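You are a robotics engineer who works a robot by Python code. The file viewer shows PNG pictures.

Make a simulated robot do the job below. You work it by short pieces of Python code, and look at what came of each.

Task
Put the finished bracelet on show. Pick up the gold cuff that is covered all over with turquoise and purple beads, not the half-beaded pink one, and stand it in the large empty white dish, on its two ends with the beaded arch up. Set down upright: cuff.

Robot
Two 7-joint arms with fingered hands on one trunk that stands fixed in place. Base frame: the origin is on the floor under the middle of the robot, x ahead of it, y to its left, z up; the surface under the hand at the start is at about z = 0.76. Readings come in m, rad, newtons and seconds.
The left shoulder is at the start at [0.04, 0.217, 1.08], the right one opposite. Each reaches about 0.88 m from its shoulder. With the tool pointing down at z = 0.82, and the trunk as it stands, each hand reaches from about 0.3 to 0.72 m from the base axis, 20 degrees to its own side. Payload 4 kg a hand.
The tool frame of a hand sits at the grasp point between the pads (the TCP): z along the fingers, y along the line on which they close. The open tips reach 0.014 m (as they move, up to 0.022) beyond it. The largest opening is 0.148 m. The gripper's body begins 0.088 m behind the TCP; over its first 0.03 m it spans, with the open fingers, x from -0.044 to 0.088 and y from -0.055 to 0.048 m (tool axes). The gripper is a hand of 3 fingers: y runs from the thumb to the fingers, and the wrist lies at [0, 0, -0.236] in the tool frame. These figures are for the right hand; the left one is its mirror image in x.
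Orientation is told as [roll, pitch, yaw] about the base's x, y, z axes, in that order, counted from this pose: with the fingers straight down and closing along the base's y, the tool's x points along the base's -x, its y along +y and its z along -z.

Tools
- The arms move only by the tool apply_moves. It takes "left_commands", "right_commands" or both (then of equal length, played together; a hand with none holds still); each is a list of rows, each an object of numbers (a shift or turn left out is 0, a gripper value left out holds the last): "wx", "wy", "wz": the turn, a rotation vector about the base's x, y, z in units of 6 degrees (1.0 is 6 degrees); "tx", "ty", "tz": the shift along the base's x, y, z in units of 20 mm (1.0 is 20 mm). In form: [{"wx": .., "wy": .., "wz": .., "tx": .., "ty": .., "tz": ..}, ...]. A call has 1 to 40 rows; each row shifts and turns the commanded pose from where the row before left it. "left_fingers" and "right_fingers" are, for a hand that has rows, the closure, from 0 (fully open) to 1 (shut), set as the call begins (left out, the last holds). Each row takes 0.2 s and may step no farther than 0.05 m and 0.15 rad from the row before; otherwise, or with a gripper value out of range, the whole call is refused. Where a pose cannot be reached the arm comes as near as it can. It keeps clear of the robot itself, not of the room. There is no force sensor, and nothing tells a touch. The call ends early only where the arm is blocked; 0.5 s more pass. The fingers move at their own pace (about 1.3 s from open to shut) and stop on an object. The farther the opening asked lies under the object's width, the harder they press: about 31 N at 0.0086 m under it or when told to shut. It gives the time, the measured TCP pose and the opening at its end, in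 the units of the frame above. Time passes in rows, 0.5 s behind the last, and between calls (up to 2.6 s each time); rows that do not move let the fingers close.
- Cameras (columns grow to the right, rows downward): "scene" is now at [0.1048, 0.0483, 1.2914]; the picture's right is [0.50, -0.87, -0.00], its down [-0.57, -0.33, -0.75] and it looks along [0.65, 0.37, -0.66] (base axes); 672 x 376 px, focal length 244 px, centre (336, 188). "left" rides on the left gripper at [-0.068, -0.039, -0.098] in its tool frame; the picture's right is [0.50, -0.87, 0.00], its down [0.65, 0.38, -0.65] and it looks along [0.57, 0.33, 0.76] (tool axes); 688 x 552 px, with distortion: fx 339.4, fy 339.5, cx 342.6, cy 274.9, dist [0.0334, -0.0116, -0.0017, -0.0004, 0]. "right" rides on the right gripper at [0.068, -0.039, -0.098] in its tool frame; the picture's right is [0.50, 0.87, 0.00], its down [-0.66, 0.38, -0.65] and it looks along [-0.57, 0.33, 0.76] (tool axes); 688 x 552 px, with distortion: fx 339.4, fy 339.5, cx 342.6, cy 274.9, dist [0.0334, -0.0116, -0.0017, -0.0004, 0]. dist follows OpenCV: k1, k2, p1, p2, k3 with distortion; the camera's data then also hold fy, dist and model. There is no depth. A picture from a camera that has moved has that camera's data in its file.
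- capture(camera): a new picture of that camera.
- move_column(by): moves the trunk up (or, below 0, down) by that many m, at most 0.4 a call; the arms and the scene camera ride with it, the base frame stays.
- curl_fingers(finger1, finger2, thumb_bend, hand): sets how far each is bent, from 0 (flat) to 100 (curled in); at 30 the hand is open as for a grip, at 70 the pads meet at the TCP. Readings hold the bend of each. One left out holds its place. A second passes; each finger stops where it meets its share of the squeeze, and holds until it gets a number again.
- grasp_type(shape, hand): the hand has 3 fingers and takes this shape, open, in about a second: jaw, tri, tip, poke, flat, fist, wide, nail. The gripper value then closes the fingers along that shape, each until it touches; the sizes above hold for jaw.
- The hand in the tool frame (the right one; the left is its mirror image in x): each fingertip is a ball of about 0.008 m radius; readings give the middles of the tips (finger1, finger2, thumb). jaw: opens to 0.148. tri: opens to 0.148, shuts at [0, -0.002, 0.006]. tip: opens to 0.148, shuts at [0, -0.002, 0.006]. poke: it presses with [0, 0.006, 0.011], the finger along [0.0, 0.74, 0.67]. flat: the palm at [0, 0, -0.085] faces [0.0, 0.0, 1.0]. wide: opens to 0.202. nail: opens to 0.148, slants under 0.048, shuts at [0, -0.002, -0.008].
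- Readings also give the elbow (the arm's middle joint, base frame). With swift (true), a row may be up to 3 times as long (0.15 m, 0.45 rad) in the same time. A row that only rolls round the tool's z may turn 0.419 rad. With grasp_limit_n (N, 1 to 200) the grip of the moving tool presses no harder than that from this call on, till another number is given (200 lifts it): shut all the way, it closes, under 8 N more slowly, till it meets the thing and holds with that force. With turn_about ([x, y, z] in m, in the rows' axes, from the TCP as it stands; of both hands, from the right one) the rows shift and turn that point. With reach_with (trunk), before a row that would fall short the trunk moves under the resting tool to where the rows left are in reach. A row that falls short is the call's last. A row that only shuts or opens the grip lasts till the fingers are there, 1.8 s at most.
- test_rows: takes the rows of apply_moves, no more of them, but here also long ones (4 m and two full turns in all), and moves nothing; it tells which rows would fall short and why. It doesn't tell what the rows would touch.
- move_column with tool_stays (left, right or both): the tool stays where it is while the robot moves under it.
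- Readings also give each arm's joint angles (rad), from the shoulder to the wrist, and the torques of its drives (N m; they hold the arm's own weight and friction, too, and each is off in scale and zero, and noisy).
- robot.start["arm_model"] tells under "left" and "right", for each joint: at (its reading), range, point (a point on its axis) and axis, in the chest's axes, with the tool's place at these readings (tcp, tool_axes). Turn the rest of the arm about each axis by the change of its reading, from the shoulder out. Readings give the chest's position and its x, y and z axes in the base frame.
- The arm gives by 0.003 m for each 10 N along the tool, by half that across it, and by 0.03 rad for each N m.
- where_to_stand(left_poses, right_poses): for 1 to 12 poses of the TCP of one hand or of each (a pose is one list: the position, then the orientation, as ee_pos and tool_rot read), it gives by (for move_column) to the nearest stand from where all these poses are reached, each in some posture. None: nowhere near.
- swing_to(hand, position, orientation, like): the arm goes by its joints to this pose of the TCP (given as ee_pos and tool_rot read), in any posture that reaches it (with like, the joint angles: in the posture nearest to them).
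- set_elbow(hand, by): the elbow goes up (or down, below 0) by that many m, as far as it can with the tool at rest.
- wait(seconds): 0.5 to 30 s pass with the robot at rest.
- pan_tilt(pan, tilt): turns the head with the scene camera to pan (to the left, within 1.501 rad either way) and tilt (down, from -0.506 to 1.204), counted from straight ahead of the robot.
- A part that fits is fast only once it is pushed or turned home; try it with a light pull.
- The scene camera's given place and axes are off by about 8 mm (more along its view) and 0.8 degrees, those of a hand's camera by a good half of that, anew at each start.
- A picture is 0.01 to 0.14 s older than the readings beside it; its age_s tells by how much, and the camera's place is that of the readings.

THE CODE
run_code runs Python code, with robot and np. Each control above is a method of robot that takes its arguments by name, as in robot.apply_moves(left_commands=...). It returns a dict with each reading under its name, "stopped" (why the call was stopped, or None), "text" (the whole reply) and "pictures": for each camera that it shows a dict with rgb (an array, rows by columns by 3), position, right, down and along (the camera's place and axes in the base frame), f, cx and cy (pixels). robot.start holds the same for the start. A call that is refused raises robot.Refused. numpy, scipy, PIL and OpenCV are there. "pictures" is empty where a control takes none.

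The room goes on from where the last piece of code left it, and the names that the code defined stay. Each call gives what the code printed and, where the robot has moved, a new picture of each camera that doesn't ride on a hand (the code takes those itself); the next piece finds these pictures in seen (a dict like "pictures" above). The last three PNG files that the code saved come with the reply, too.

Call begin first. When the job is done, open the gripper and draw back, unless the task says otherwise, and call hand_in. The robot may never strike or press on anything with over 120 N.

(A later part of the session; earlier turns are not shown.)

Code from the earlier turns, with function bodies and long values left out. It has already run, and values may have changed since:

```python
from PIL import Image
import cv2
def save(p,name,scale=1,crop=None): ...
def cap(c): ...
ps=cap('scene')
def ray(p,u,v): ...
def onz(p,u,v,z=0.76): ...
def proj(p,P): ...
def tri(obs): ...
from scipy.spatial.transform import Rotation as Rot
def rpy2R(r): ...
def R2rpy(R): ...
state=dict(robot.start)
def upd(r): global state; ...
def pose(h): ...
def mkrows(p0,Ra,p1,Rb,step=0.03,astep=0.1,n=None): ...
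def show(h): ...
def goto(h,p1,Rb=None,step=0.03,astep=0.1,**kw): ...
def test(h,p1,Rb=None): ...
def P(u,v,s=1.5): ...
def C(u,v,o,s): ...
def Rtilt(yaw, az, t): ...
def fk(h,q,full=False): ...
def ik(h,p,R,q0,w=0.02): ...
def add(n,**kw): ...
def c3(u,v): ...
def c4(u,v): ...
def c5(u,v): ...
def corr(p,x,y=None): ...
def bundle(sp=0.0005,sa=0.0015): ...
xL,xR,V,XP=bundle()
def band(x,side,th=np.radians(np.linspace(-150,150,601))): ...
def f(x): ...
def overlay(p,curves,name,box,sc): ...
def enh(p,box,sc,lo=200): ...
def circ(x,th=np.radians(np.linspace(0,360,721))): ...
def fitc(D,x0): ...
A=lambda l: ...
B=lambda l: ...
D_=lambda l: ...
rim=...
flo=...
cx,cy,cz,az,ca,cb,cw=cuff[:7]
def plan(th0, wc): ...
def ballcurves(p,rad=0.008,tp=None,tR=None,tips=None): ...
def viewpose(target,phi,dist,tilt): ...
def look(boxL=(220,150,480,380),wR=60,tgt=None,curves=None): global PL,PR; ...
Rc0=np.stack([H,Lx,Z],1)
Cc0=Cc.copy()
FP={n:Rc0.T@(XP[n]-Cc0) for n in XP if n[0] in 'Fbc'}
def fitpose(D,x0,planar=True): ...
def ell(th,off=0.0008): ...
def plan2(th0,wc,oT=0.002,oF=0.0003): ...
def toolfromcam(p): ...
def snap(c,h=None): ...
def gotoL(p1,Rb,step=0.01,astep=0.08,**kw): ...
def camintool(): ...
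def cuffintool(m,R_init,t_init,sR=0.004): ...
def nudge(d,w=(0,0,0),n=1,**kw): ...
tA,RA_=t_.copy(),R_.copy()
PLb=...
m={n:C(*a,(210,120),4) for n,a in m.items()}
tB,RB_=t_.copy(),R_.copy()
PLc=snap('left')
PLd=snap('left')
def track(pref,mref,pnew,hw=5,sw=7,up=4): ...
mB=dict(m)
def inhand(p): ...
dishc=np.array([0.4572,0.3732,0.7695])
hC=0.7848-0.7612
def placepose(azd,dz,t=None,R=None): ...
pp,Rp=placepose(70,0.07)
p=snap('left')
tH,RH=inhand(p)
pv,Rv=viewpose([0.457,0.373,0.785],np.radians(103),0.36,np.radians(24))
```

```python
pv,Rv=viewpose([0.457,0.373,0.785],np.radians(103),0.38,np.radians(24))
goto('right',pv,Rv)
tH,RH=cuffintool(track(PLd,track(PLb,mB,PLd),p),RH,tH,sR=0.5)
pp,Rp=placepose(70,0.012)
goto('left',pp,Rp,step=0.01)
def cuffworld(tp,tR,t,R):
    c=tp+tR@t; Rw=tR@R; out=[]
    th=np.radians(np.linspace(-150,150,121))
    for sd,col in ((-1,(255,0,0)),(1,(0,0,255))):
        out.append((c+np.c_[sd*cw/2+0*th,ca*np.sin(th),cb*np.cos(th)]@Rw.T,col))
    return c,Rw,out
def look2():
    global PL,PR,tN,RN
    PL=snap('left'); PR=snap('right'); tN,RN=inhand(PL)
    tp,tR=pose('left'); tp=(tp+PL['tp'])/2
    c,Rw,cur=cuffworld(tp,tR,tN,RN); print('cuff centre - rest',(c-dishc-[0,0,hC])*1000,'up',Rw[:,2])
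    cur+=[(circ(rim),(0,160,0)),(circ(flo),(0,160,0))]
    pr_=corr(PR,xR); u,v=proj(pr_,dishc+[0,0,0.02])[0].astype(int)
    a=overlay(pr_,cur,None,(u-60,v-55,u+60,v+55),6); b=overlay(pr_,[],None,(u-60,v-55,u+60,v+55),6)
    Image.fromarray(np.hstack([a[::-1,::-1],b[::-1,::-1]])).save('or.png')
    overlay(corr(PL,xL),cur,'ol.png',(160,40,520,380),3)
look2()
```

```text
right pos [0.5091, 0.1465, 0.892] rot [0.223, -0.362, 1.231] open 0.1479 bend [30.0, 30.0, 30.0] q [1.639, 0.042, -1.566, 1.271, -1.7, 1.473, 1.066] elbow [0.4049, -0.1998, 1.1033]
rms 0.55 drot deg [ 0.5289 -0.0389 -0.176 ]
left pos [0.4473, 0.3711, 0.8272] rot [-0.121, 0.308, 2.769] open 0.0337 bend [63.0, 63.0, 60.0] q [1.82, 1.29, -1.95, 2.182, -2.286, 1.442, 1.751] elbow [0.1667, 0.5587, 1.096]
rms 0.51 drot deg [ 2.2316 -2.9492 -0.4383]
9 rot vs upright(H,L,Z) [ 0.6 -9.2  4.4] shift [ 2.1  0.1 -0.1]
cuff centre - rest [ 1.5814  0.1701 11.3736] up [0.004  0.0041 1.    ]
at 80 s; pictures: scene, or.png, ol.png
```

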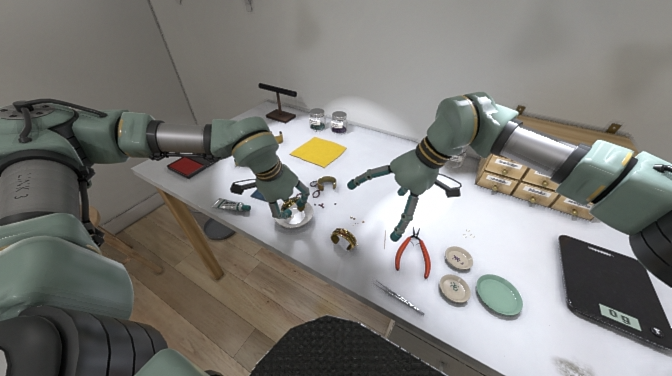

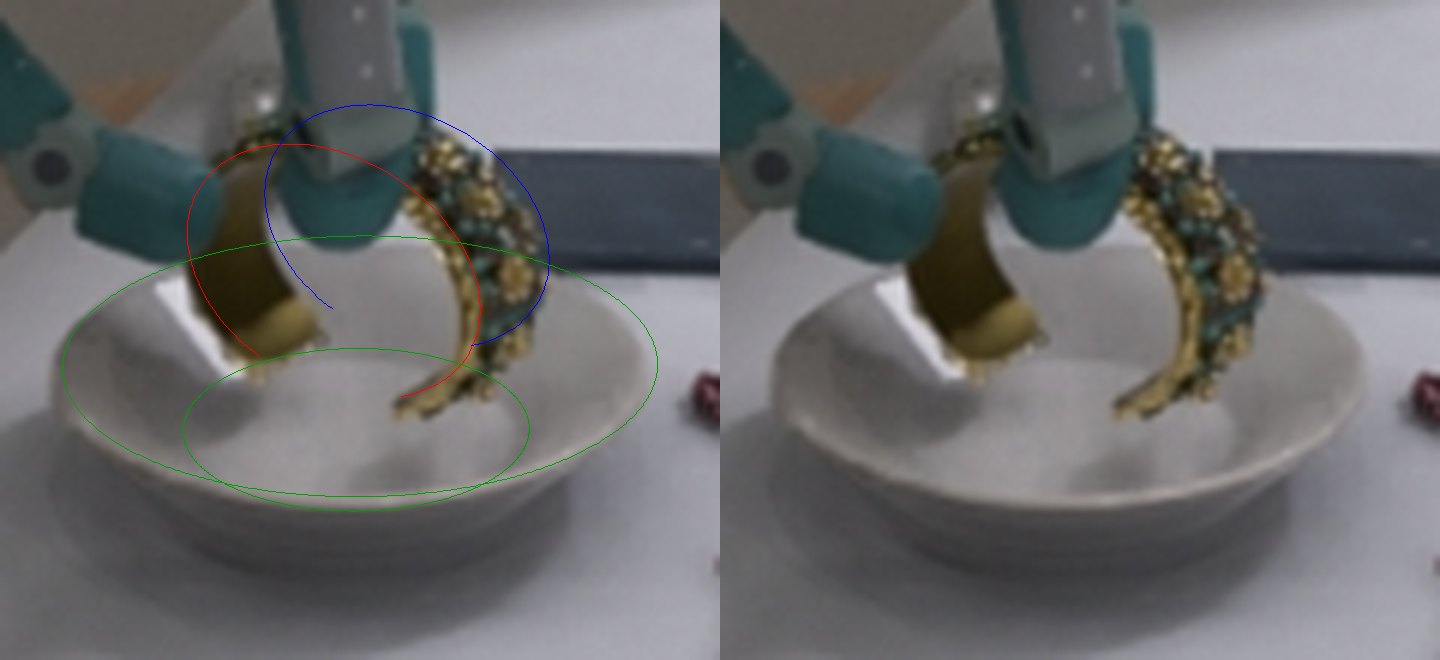

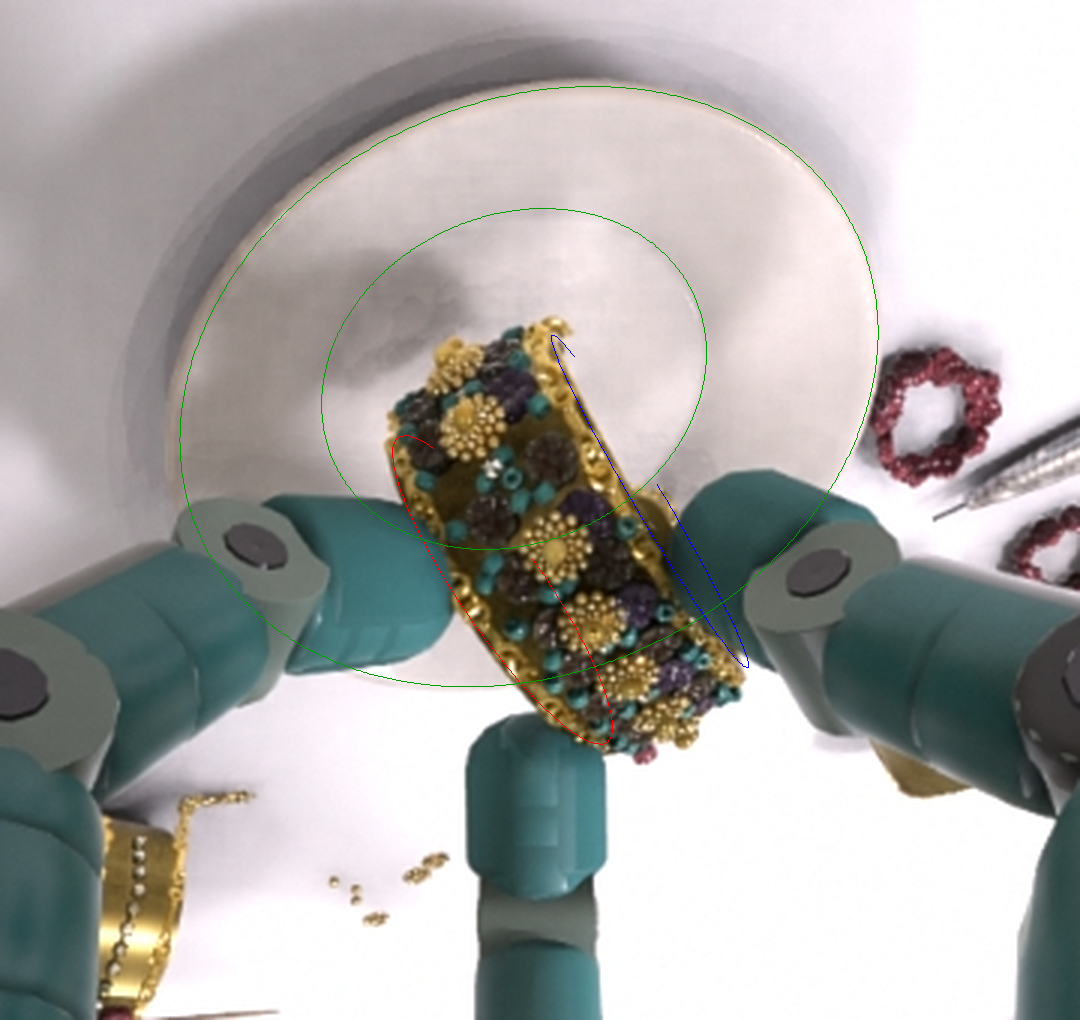

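```python
seq=[PR]
nudge([-0.001,0,-0.007],n=3); look2(); seq.append(PR)
nudge([0,0,-0.002]); look2(); seq.append(PR)
nudge([0,0,-0.0015]); look2(); seq.append(PR)
```

```text
left pos [0.4447, 0.3704, 0.8206] rot [-0.121, 0.306, 2.771] open 0.0337 bend [63.0, 63.0, 60.0] q [1.799, 1.292, -1.953, 2.183, -2.299, 1.426, 1.765] elbow [0.1701, 0.56, 1.0938]
rms 0.52 drot deg [ 1.9969 -2.8072 -0.4183]
9 rot vs upright(H,L,Z) [ 0.4 -9.   4.3] shift [ 2.   0.1 -0.1]
cuff centre - rest [-0.2439 -0.6872  3.9663] up [0.0049 0.0077 1.    ]
left pos [0.4454, 0.3697, 0.8188] rot [-0.121, 0.306, 2.769] open 0.0337 bend [63.0, 63.0, 60.0] q [1.794, 1.29, -1.953, 2.18, -2.302, 1.421, 1.77] elbow [0.1703, 0.5582, 1.0928]
rms 0.51 drot deg [ 2.0745 -2.777  -0.438 ]
9 rot vs upright(H,L,Z) [ 0.4 -9.1  4.3] shift [ 2.   0.1 -0.1]
cuff centre - rest [-0.1421 -0.5567  2.3881] up [0.004  0.0067 1.    ]
left pos [0.4447, 0.3701, 0.8174] rot [-0.121, 0.306, 2.769] open 0.0337 bend [63.0, 63.0, 60.0] q [1.791, 1.29, -1.953, 2.182, -2.304, 1.417, 1.772] elbow [0.1652, 0.56, 1.091]
rms 0.5 drot deg [ 2.4437 -3.0824 -0.4905]
9 rot vs upright(H,L,Z) [ 0.7 -9.4  4.6] shift [ 2.2  0.2 -0.1]
cuff centre - rest [-0.3612 -0.6387  0.8324] up [ 0.0067 -0.0004  1.    ]
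at 83 s; pictures: scene, or.png, ol.png
```

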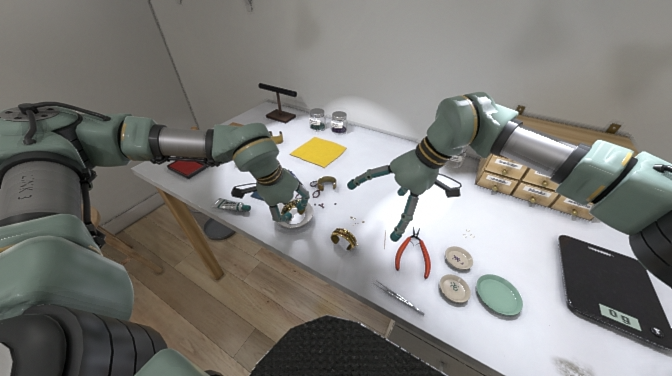

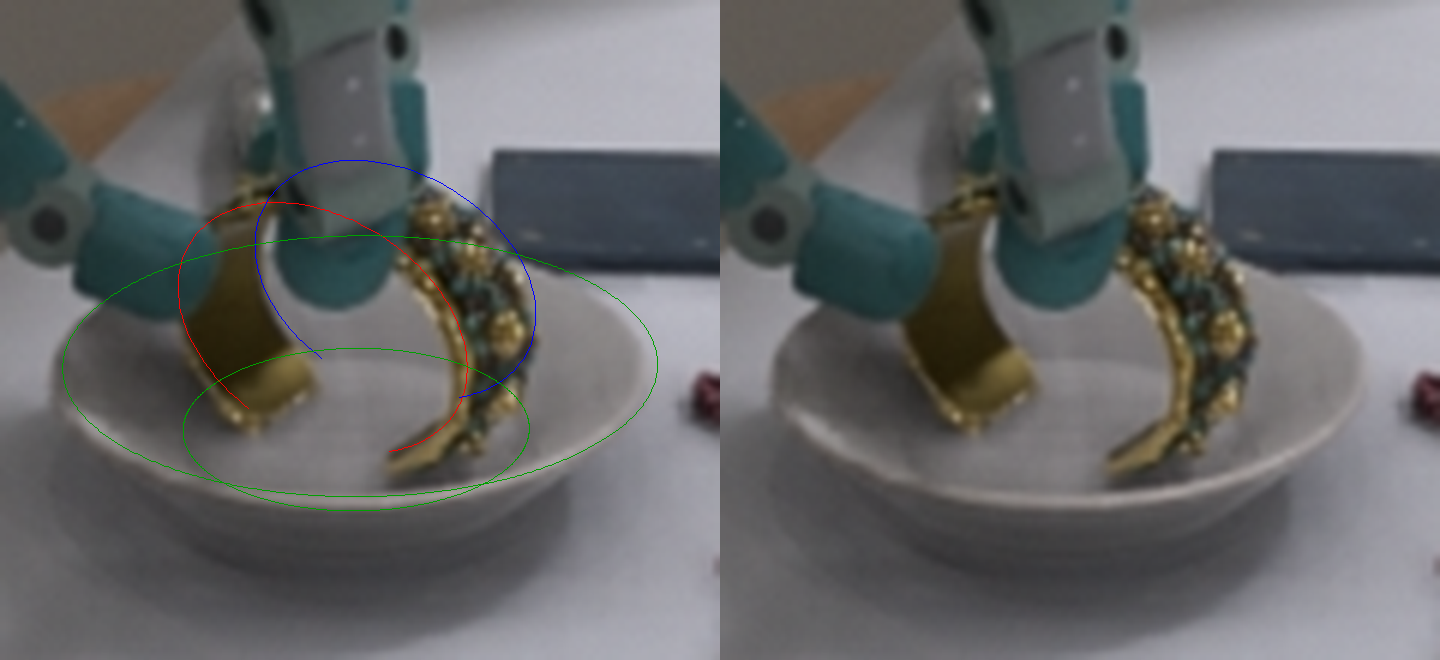

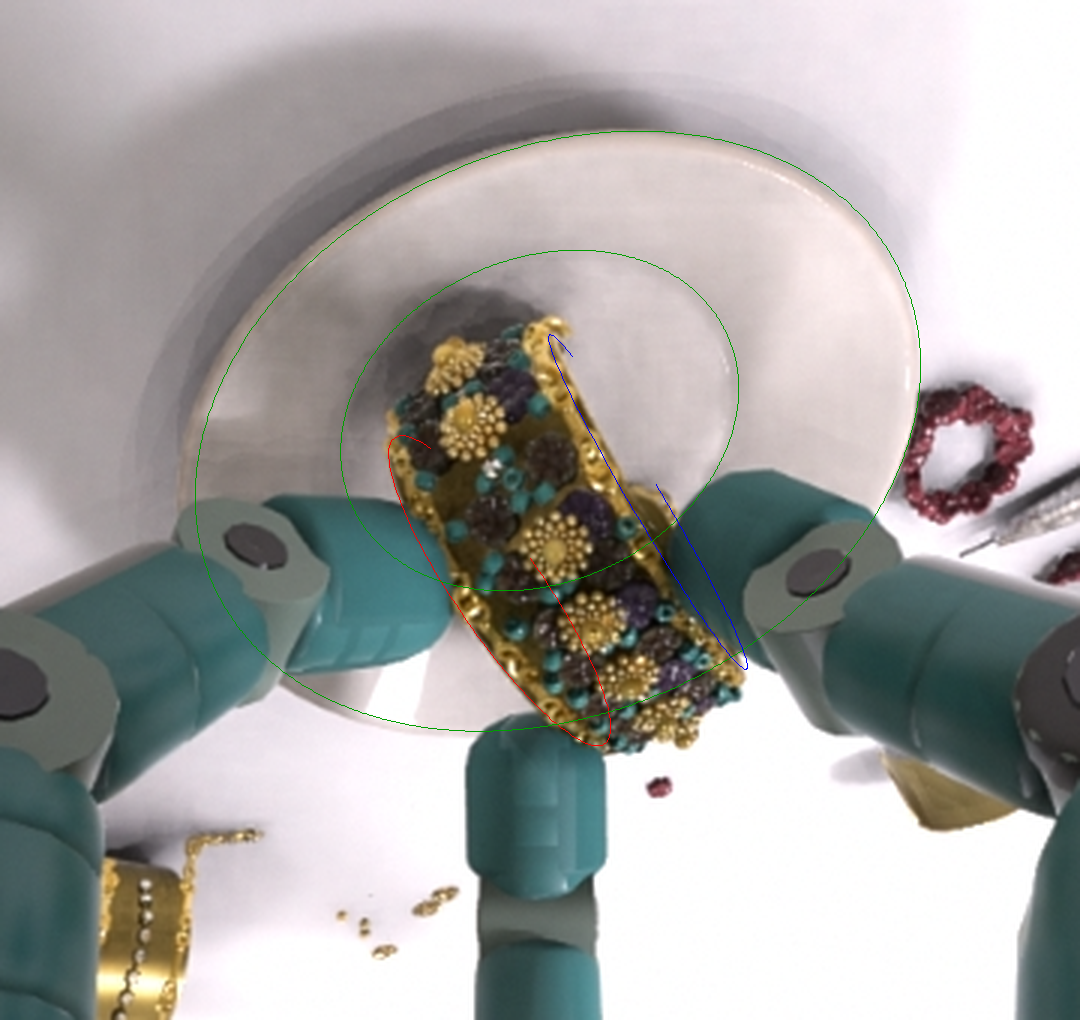

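```python
def shift(pa,pb,box,s=4,up=8):
    a=cv2.resize(np.array(pa['rgb']).astype(np.uint8),None,fx=up,fy=up,interpolation=cv2.INTER_CUBIC).astype(np.float32); b=cv2.resize(np.array(pb['rgb']).astype(np.uint8),None,fx=up,fy=up,interpolation=cv2.INTER_CUBIC).astype(np.float32)
    x0,y0,x1,y1=[int(k*up) for k in box]; S=s*up
    res=cv2.matchTemplate(b[y0-S:y1+S,x0-S:x1+S],a[y0:y1,x0:x1],cv2.TM_CCOEFF_NORMED); _,mx,_,loc=cv2.minMaxLoc(res)
    return np.round([(loc[0]-S)/up,(loc[1]-S)/up],2)
u,v=proj(corr(PR,xR),dishc+[0,0,0.02])[0].astype(int)
def bx(x0,y0,x1,y1): return (u+60-x1/6,v+55-y1/6,u+60-x0/6,v+55-y0/6)
B_cuff=bx(440,280,540,440); B_cuff2=bx(200,330,320,430); B_fing=bx(290,40,420,220)
def rep(a,b): print('cuffR',shift(a,b,B_cuff),'cuffL',shift(a,b,B_cuff2),'finger',shift(a,b,B_fing),'tq',state['left_joint torques'])
rep(seq[-2],seq[-1])
for i in range(2):
    PLp=PL; nudge([0,0,-0.001]); look2(); seq.append(PR); rep(seq[-2],seq[-1]); print('in hand px',shift(PLp,PL,(300,150,350,230)))
```

```text
cuffR [ 0.38 -1.12] cuffL [ 0.25 -0.88] finger [ 0.38 -1.25] tq [9.76, -2.12, 5.83, 0.3, -0.5, -0.33, -0.03]
left pos [0.4445, 0.3701, 0.8173] rot [-0.121, 0.306, 2.769] open 0.0337 bend [63.0, 63.0, 60.0] q [1.791, 1.29, -1.953, 2.182, -2.306, 1.417, 1.772] elbow [0.1676, 0.5632, 1.0915]
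rms 0.49 drot deg [ 2.3074 -2.9197 -0.4571]
9 rot vs upright(H,L,Z) [ 0.5 -9.3  4.4] shift [ 2.1  0.1 -0.1]
cuff centre - rest [-0.4742 -0.7327  0.7324] up [0.0049 0.0024 1.    ]
cuffR [ 0.12 -0.12] cuffL [ 0.25 -0.12] finger [ 0.25 -0.12] tq [9.85, -2.24, 6.08, -0.67, -0.44, -0.41, -0.04]
in hand px [0. 0.]
left pos [0.4455, 0.3706, 0.8164] rot [-0.121, 0.308, 2.769] open 0.0341 bend [63.0, 63.0, 60.0] q [1.785, 1.288, -1.953, 2.18, -2.307, 1.412, 1.775] elbow [0.167, 0.5577, 1.0913]
rms 0.52 drot deg [ 2.8837 -2.2461 -0.5451]
9 rot vs upright(H,L,Z) [-0.1 -9.9  4.5] shift [2.1 0.2 1. ]
cuff centre - rest [-0.0444 -0.5418  0.7217] up [-0.0115 -0.0017  0.9999]
cuffR [-0.62 -0.25] cuffL [-0.88 -0.5 ] finger [-0.5  -1.25] tq [9.28, -3.34, 5.22, -0.64, -0.46, -0.29, -0.03]
in hand px [0.25 0.88]
at 84 s; pictures: scene, or.png, ol.png
```

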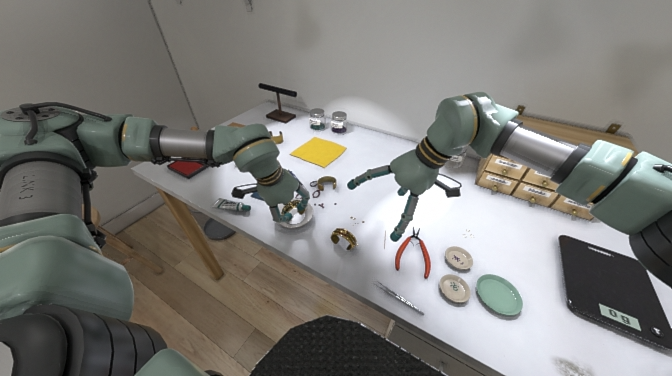

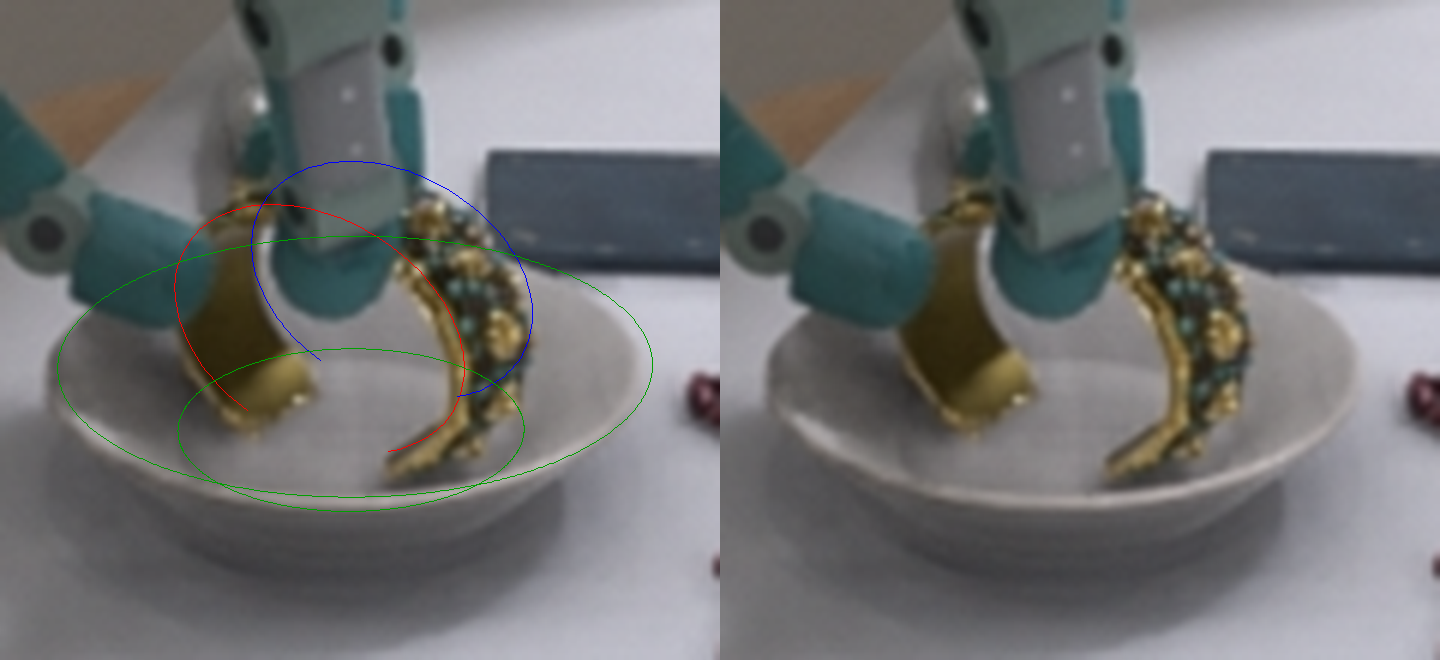

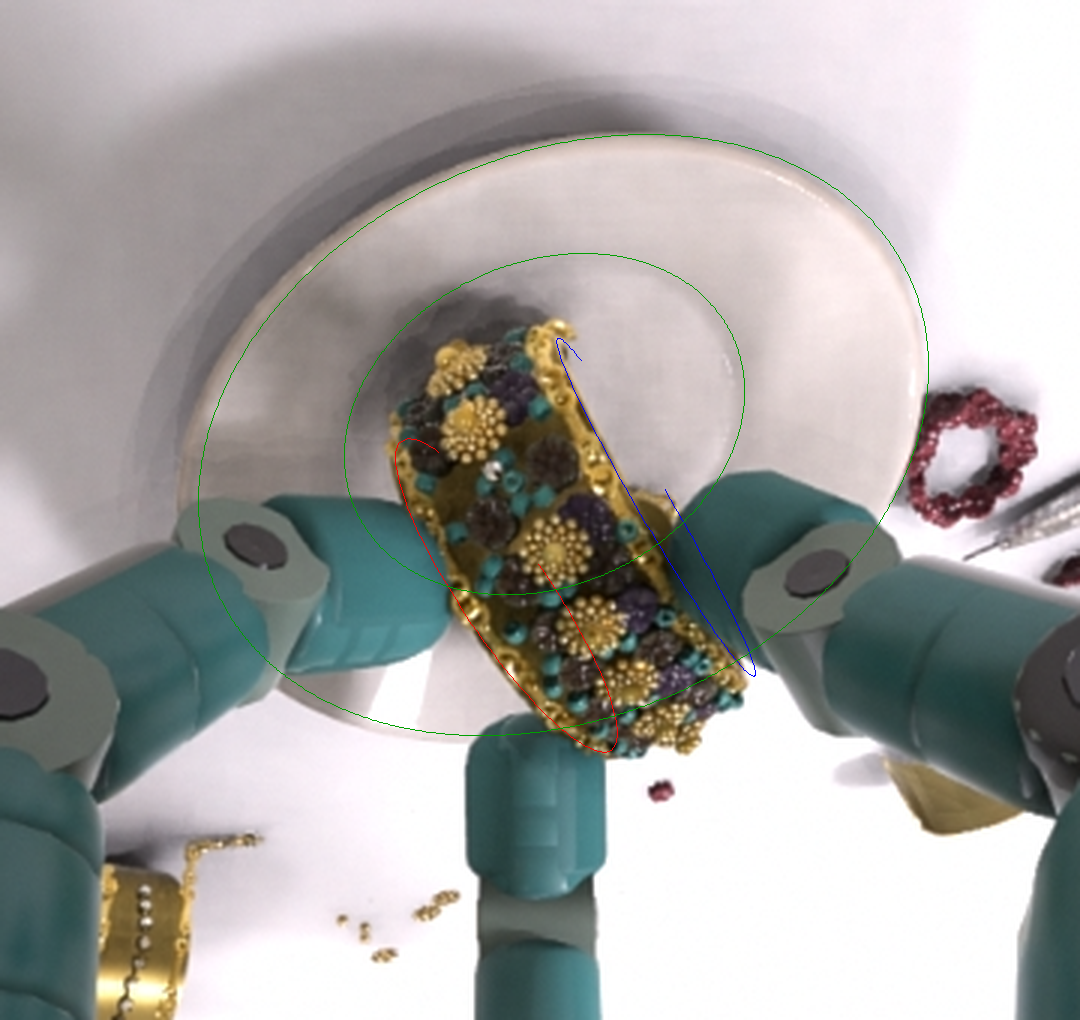

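```python
r=upd(robot.apply_moves(left_commands=[{}]*3,left_fingers=0.68)); print(state['left_fingertips'],state['left_opening'])
r=upd(robot.apply_moves(left_commands=[{}]*3,left_fingers=0.56)); print(state['left_fingertips'],state['left_opening'])
PL=snap('left'); PR=snap('right')
save(PL,'l1.png',3,(160,40,520,380))
Image.fromarray(overlay(PR,[],None,(u-75,v-60,u+75,v+70),7)[::-1,::-1]).save('r1.png')
```

```text
[[-0.0284, 0.0159, 0.0047], [0.0273, 0.0156, 0.0058], [0.0002, -0.0319, 0.0056]] 0.0492
[[-0.0345, 0.0199, 0.0061], [0.0351, 0.0201, 0.0056], [-0.0002, -0.0401, 0.0068]] 0.0663
at 86 s; pictures: scene, l1.png, r1.png
```

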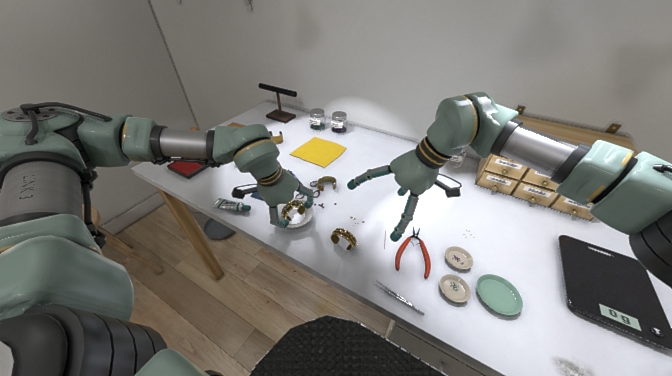

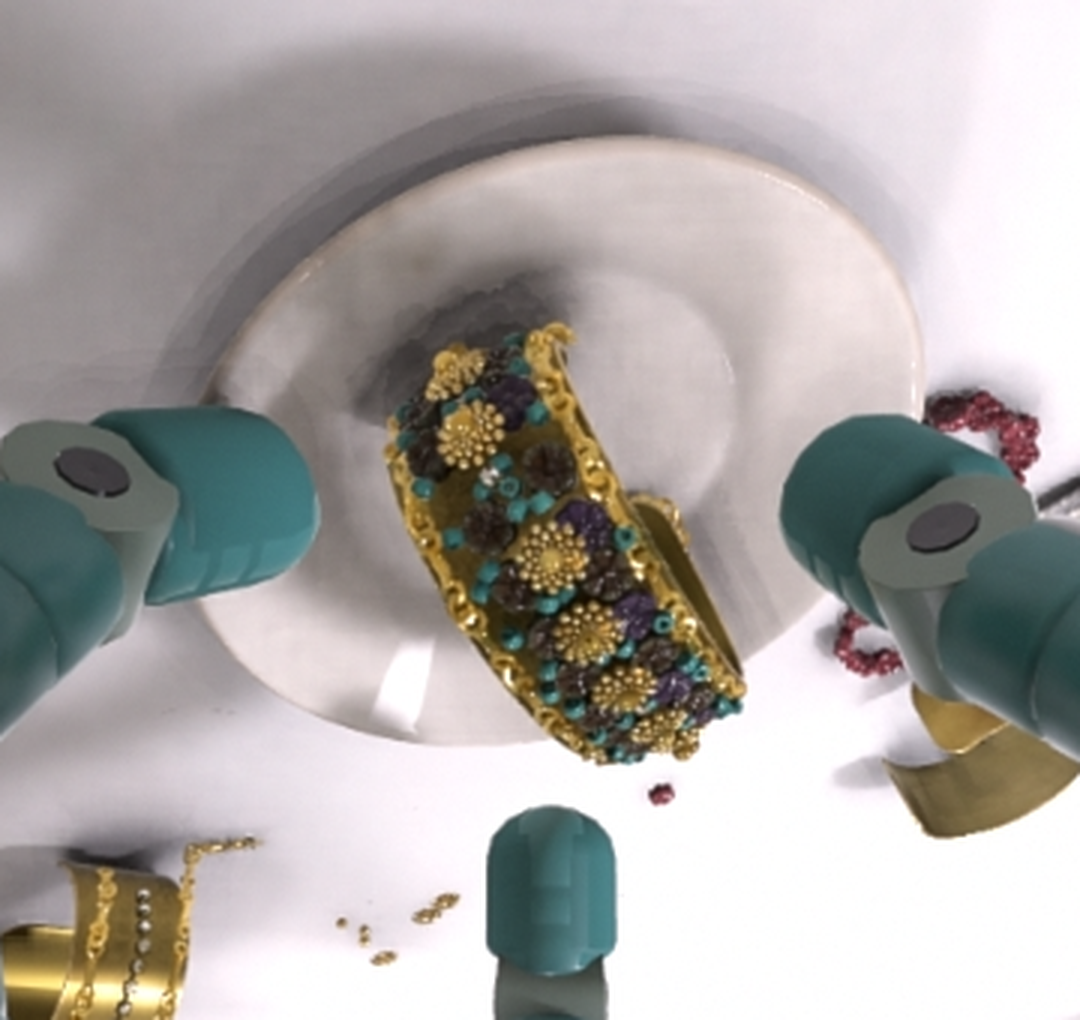

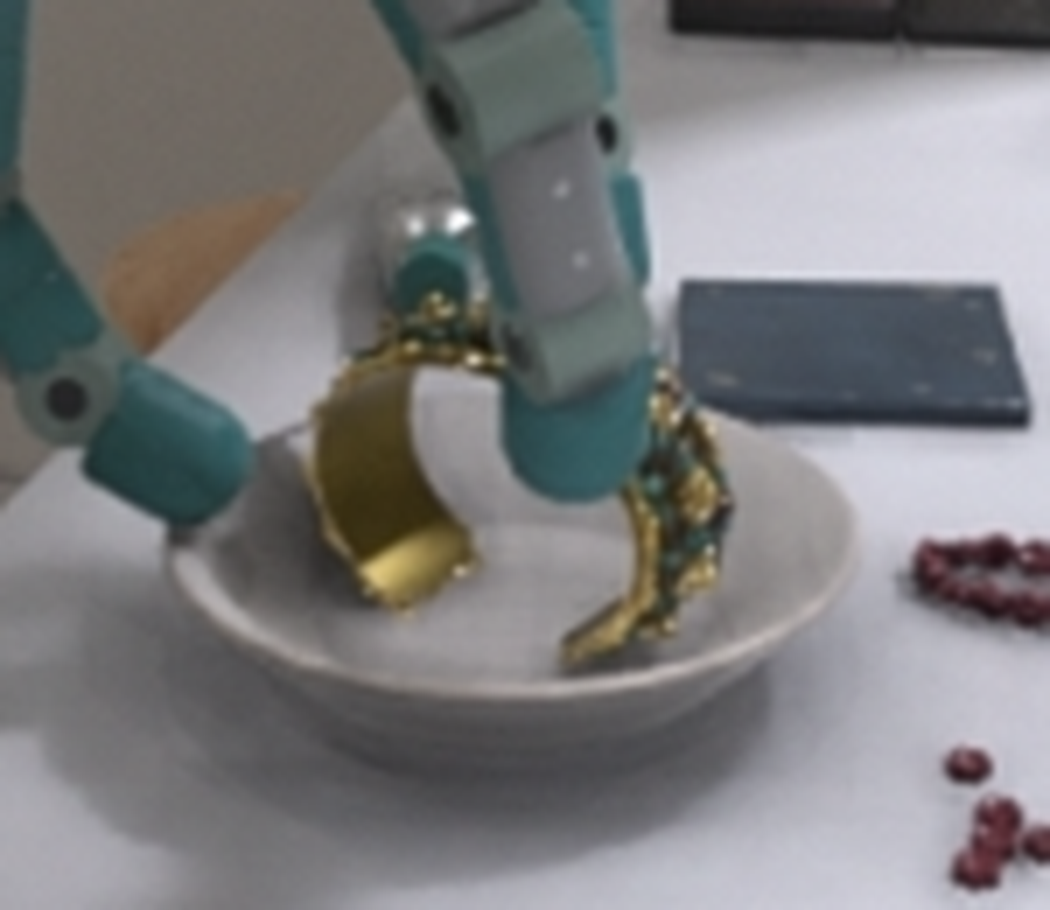

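```python
nudge([0,0,0.03],n=5); nudge([0,0,0.07],n=4)
nudge([0,0.03,0.06],n=3,left_fingers=0.0)
upd(robot.wait(seconds=3))
PL=snap('left'); PR=snap('right')
save(PL,'l1.png',1.5)
Image.fromarray(overlay(PR,[],None,(u-75,v-60,u+75,v+70),7)[::-1,::-1]).save('r1.png')
```

```text
left pos [0.4442, 0.3713, 0.8452] rot [-0.121, 0.306, 2.769] open 0.0663 bend [52.0, 52.0, 52.0] q [1.847, 1.3, -1.916, 2.189, -2.264, 1.497, 1.714] elbow [0.1639, 0.5608, 1.1004]
left pos [0.4437, 0.3691, 0.9153] rot [-0.121, 0.308, 2.769] open 0.0663 bend [52.0, 52.0, 52.0] q [1.988, 1.29, -1.831, 2.168, -2.173, 1.693, 1.583] elbow [0.1631, 0.5589, 1.1207]
left pos [0.4455, 0.4011, 0.9741] rot [-0.12, 0.31, 2.767] open 0.1476 bend [30.0, 30.0, 30.0] q [2.171, 1.307, -1.845, 2.051, -2.103, 1.847, 1.363] elbow [0.1477, 0.5622, 1.1362]
at 93 s; pictures: scene, l1.png, r1.png
```

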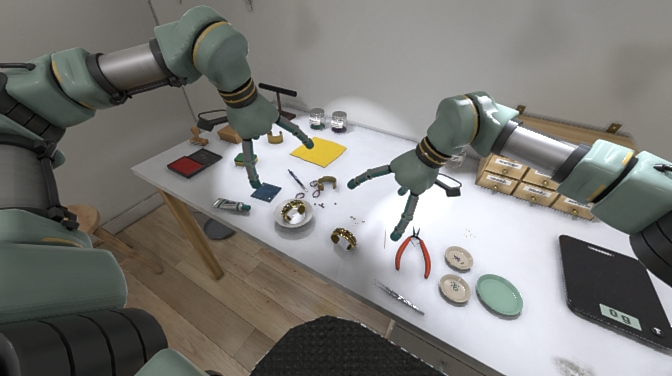

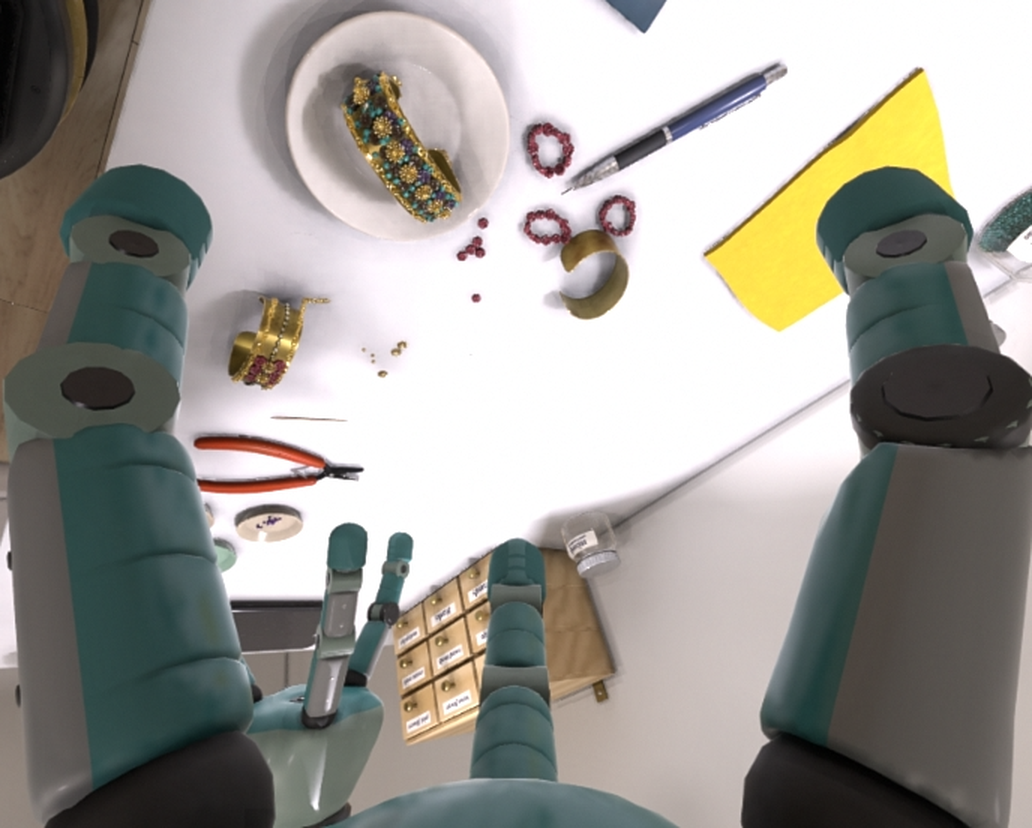

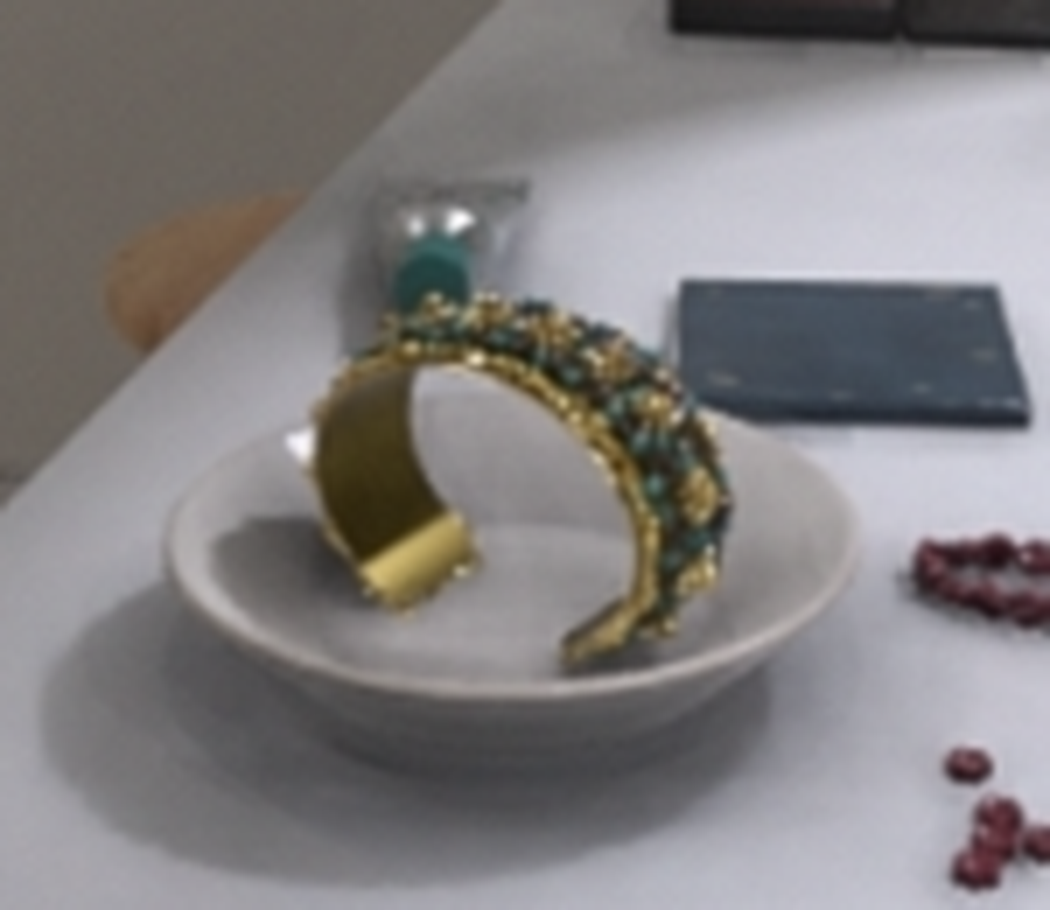

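```python
goto('right',[0.49,0.0,1.06],rpy2R([0,0,0.4]))
goto('left',[0.42,0.43,1.07],rpy2R([0,0,2.4]))
upd(robot.wait(seconds=2))
pe=cap('scene'); PR=snap('right')
a=np.array(ps['rgb'])[70:376,120:672]; b=np.array(pe['rgb'])[70:376,120:672]
Image.fromarray(np.vstack([a,b]).astype(np.uint8)).resize((1104,1224),Image.LANCZOS).save('cmp.png')
save(pe,'s1.png',10,(260,185,330,245))
```

```text
right pos [0.4893, -0.0017, 1.0576] rot [-0.001, 0.002, 0.402] open 0.1479 bend [30.0, 30.0, 30.0] q [2.122, 0.164, -1.723, 1.358, -1.696, 2.005, 1.674] elbow [0.3541, -0.2469, 1.2623]
left pos [0.4191, 0.4299, 1.071] rot [0.002, -0.002, 2.406] open 0.1472 bend [30.0, 30.0, 30.0] q [2.466, 1.091, -2.056, 1.627, -2.072, 2.393, 0.428] elbow [0.1711, 0.5258, 1.2154]
at 99 s; pictures: scene, cmp.png, s1.png
```

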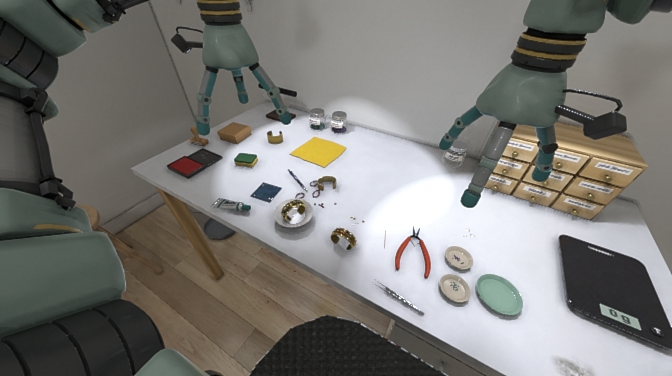

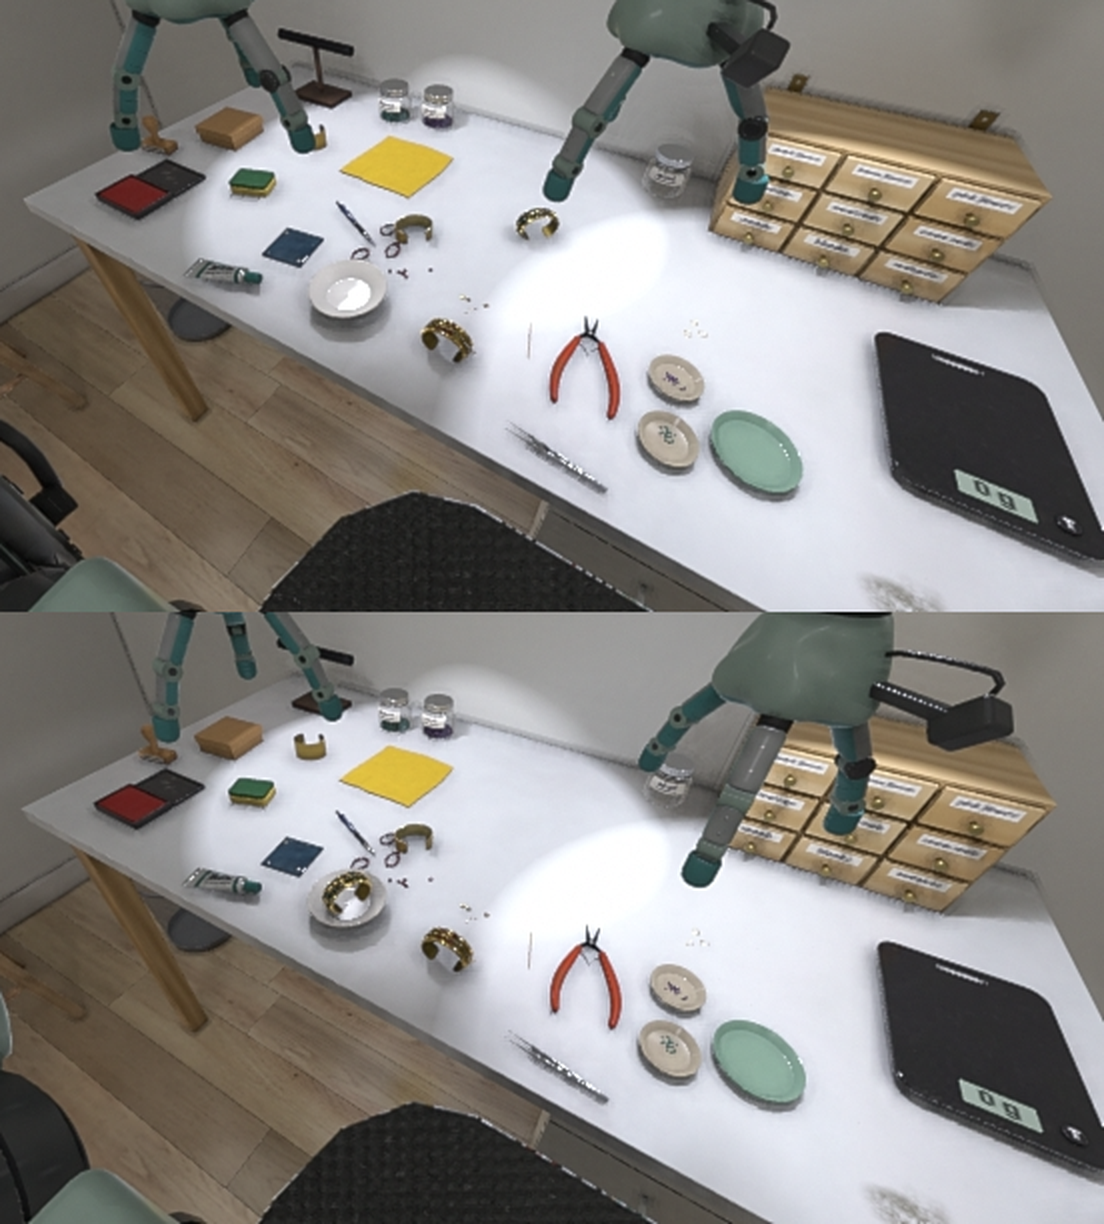

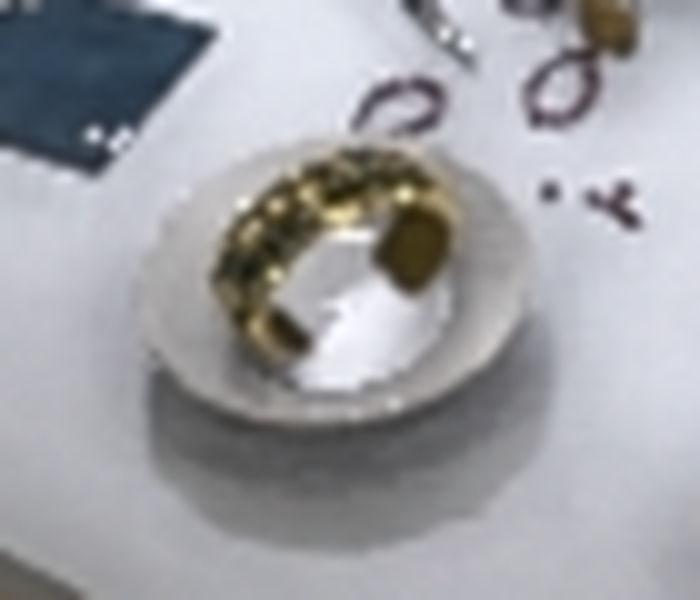

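Request:
hand_in()

```text
Handed in.
```

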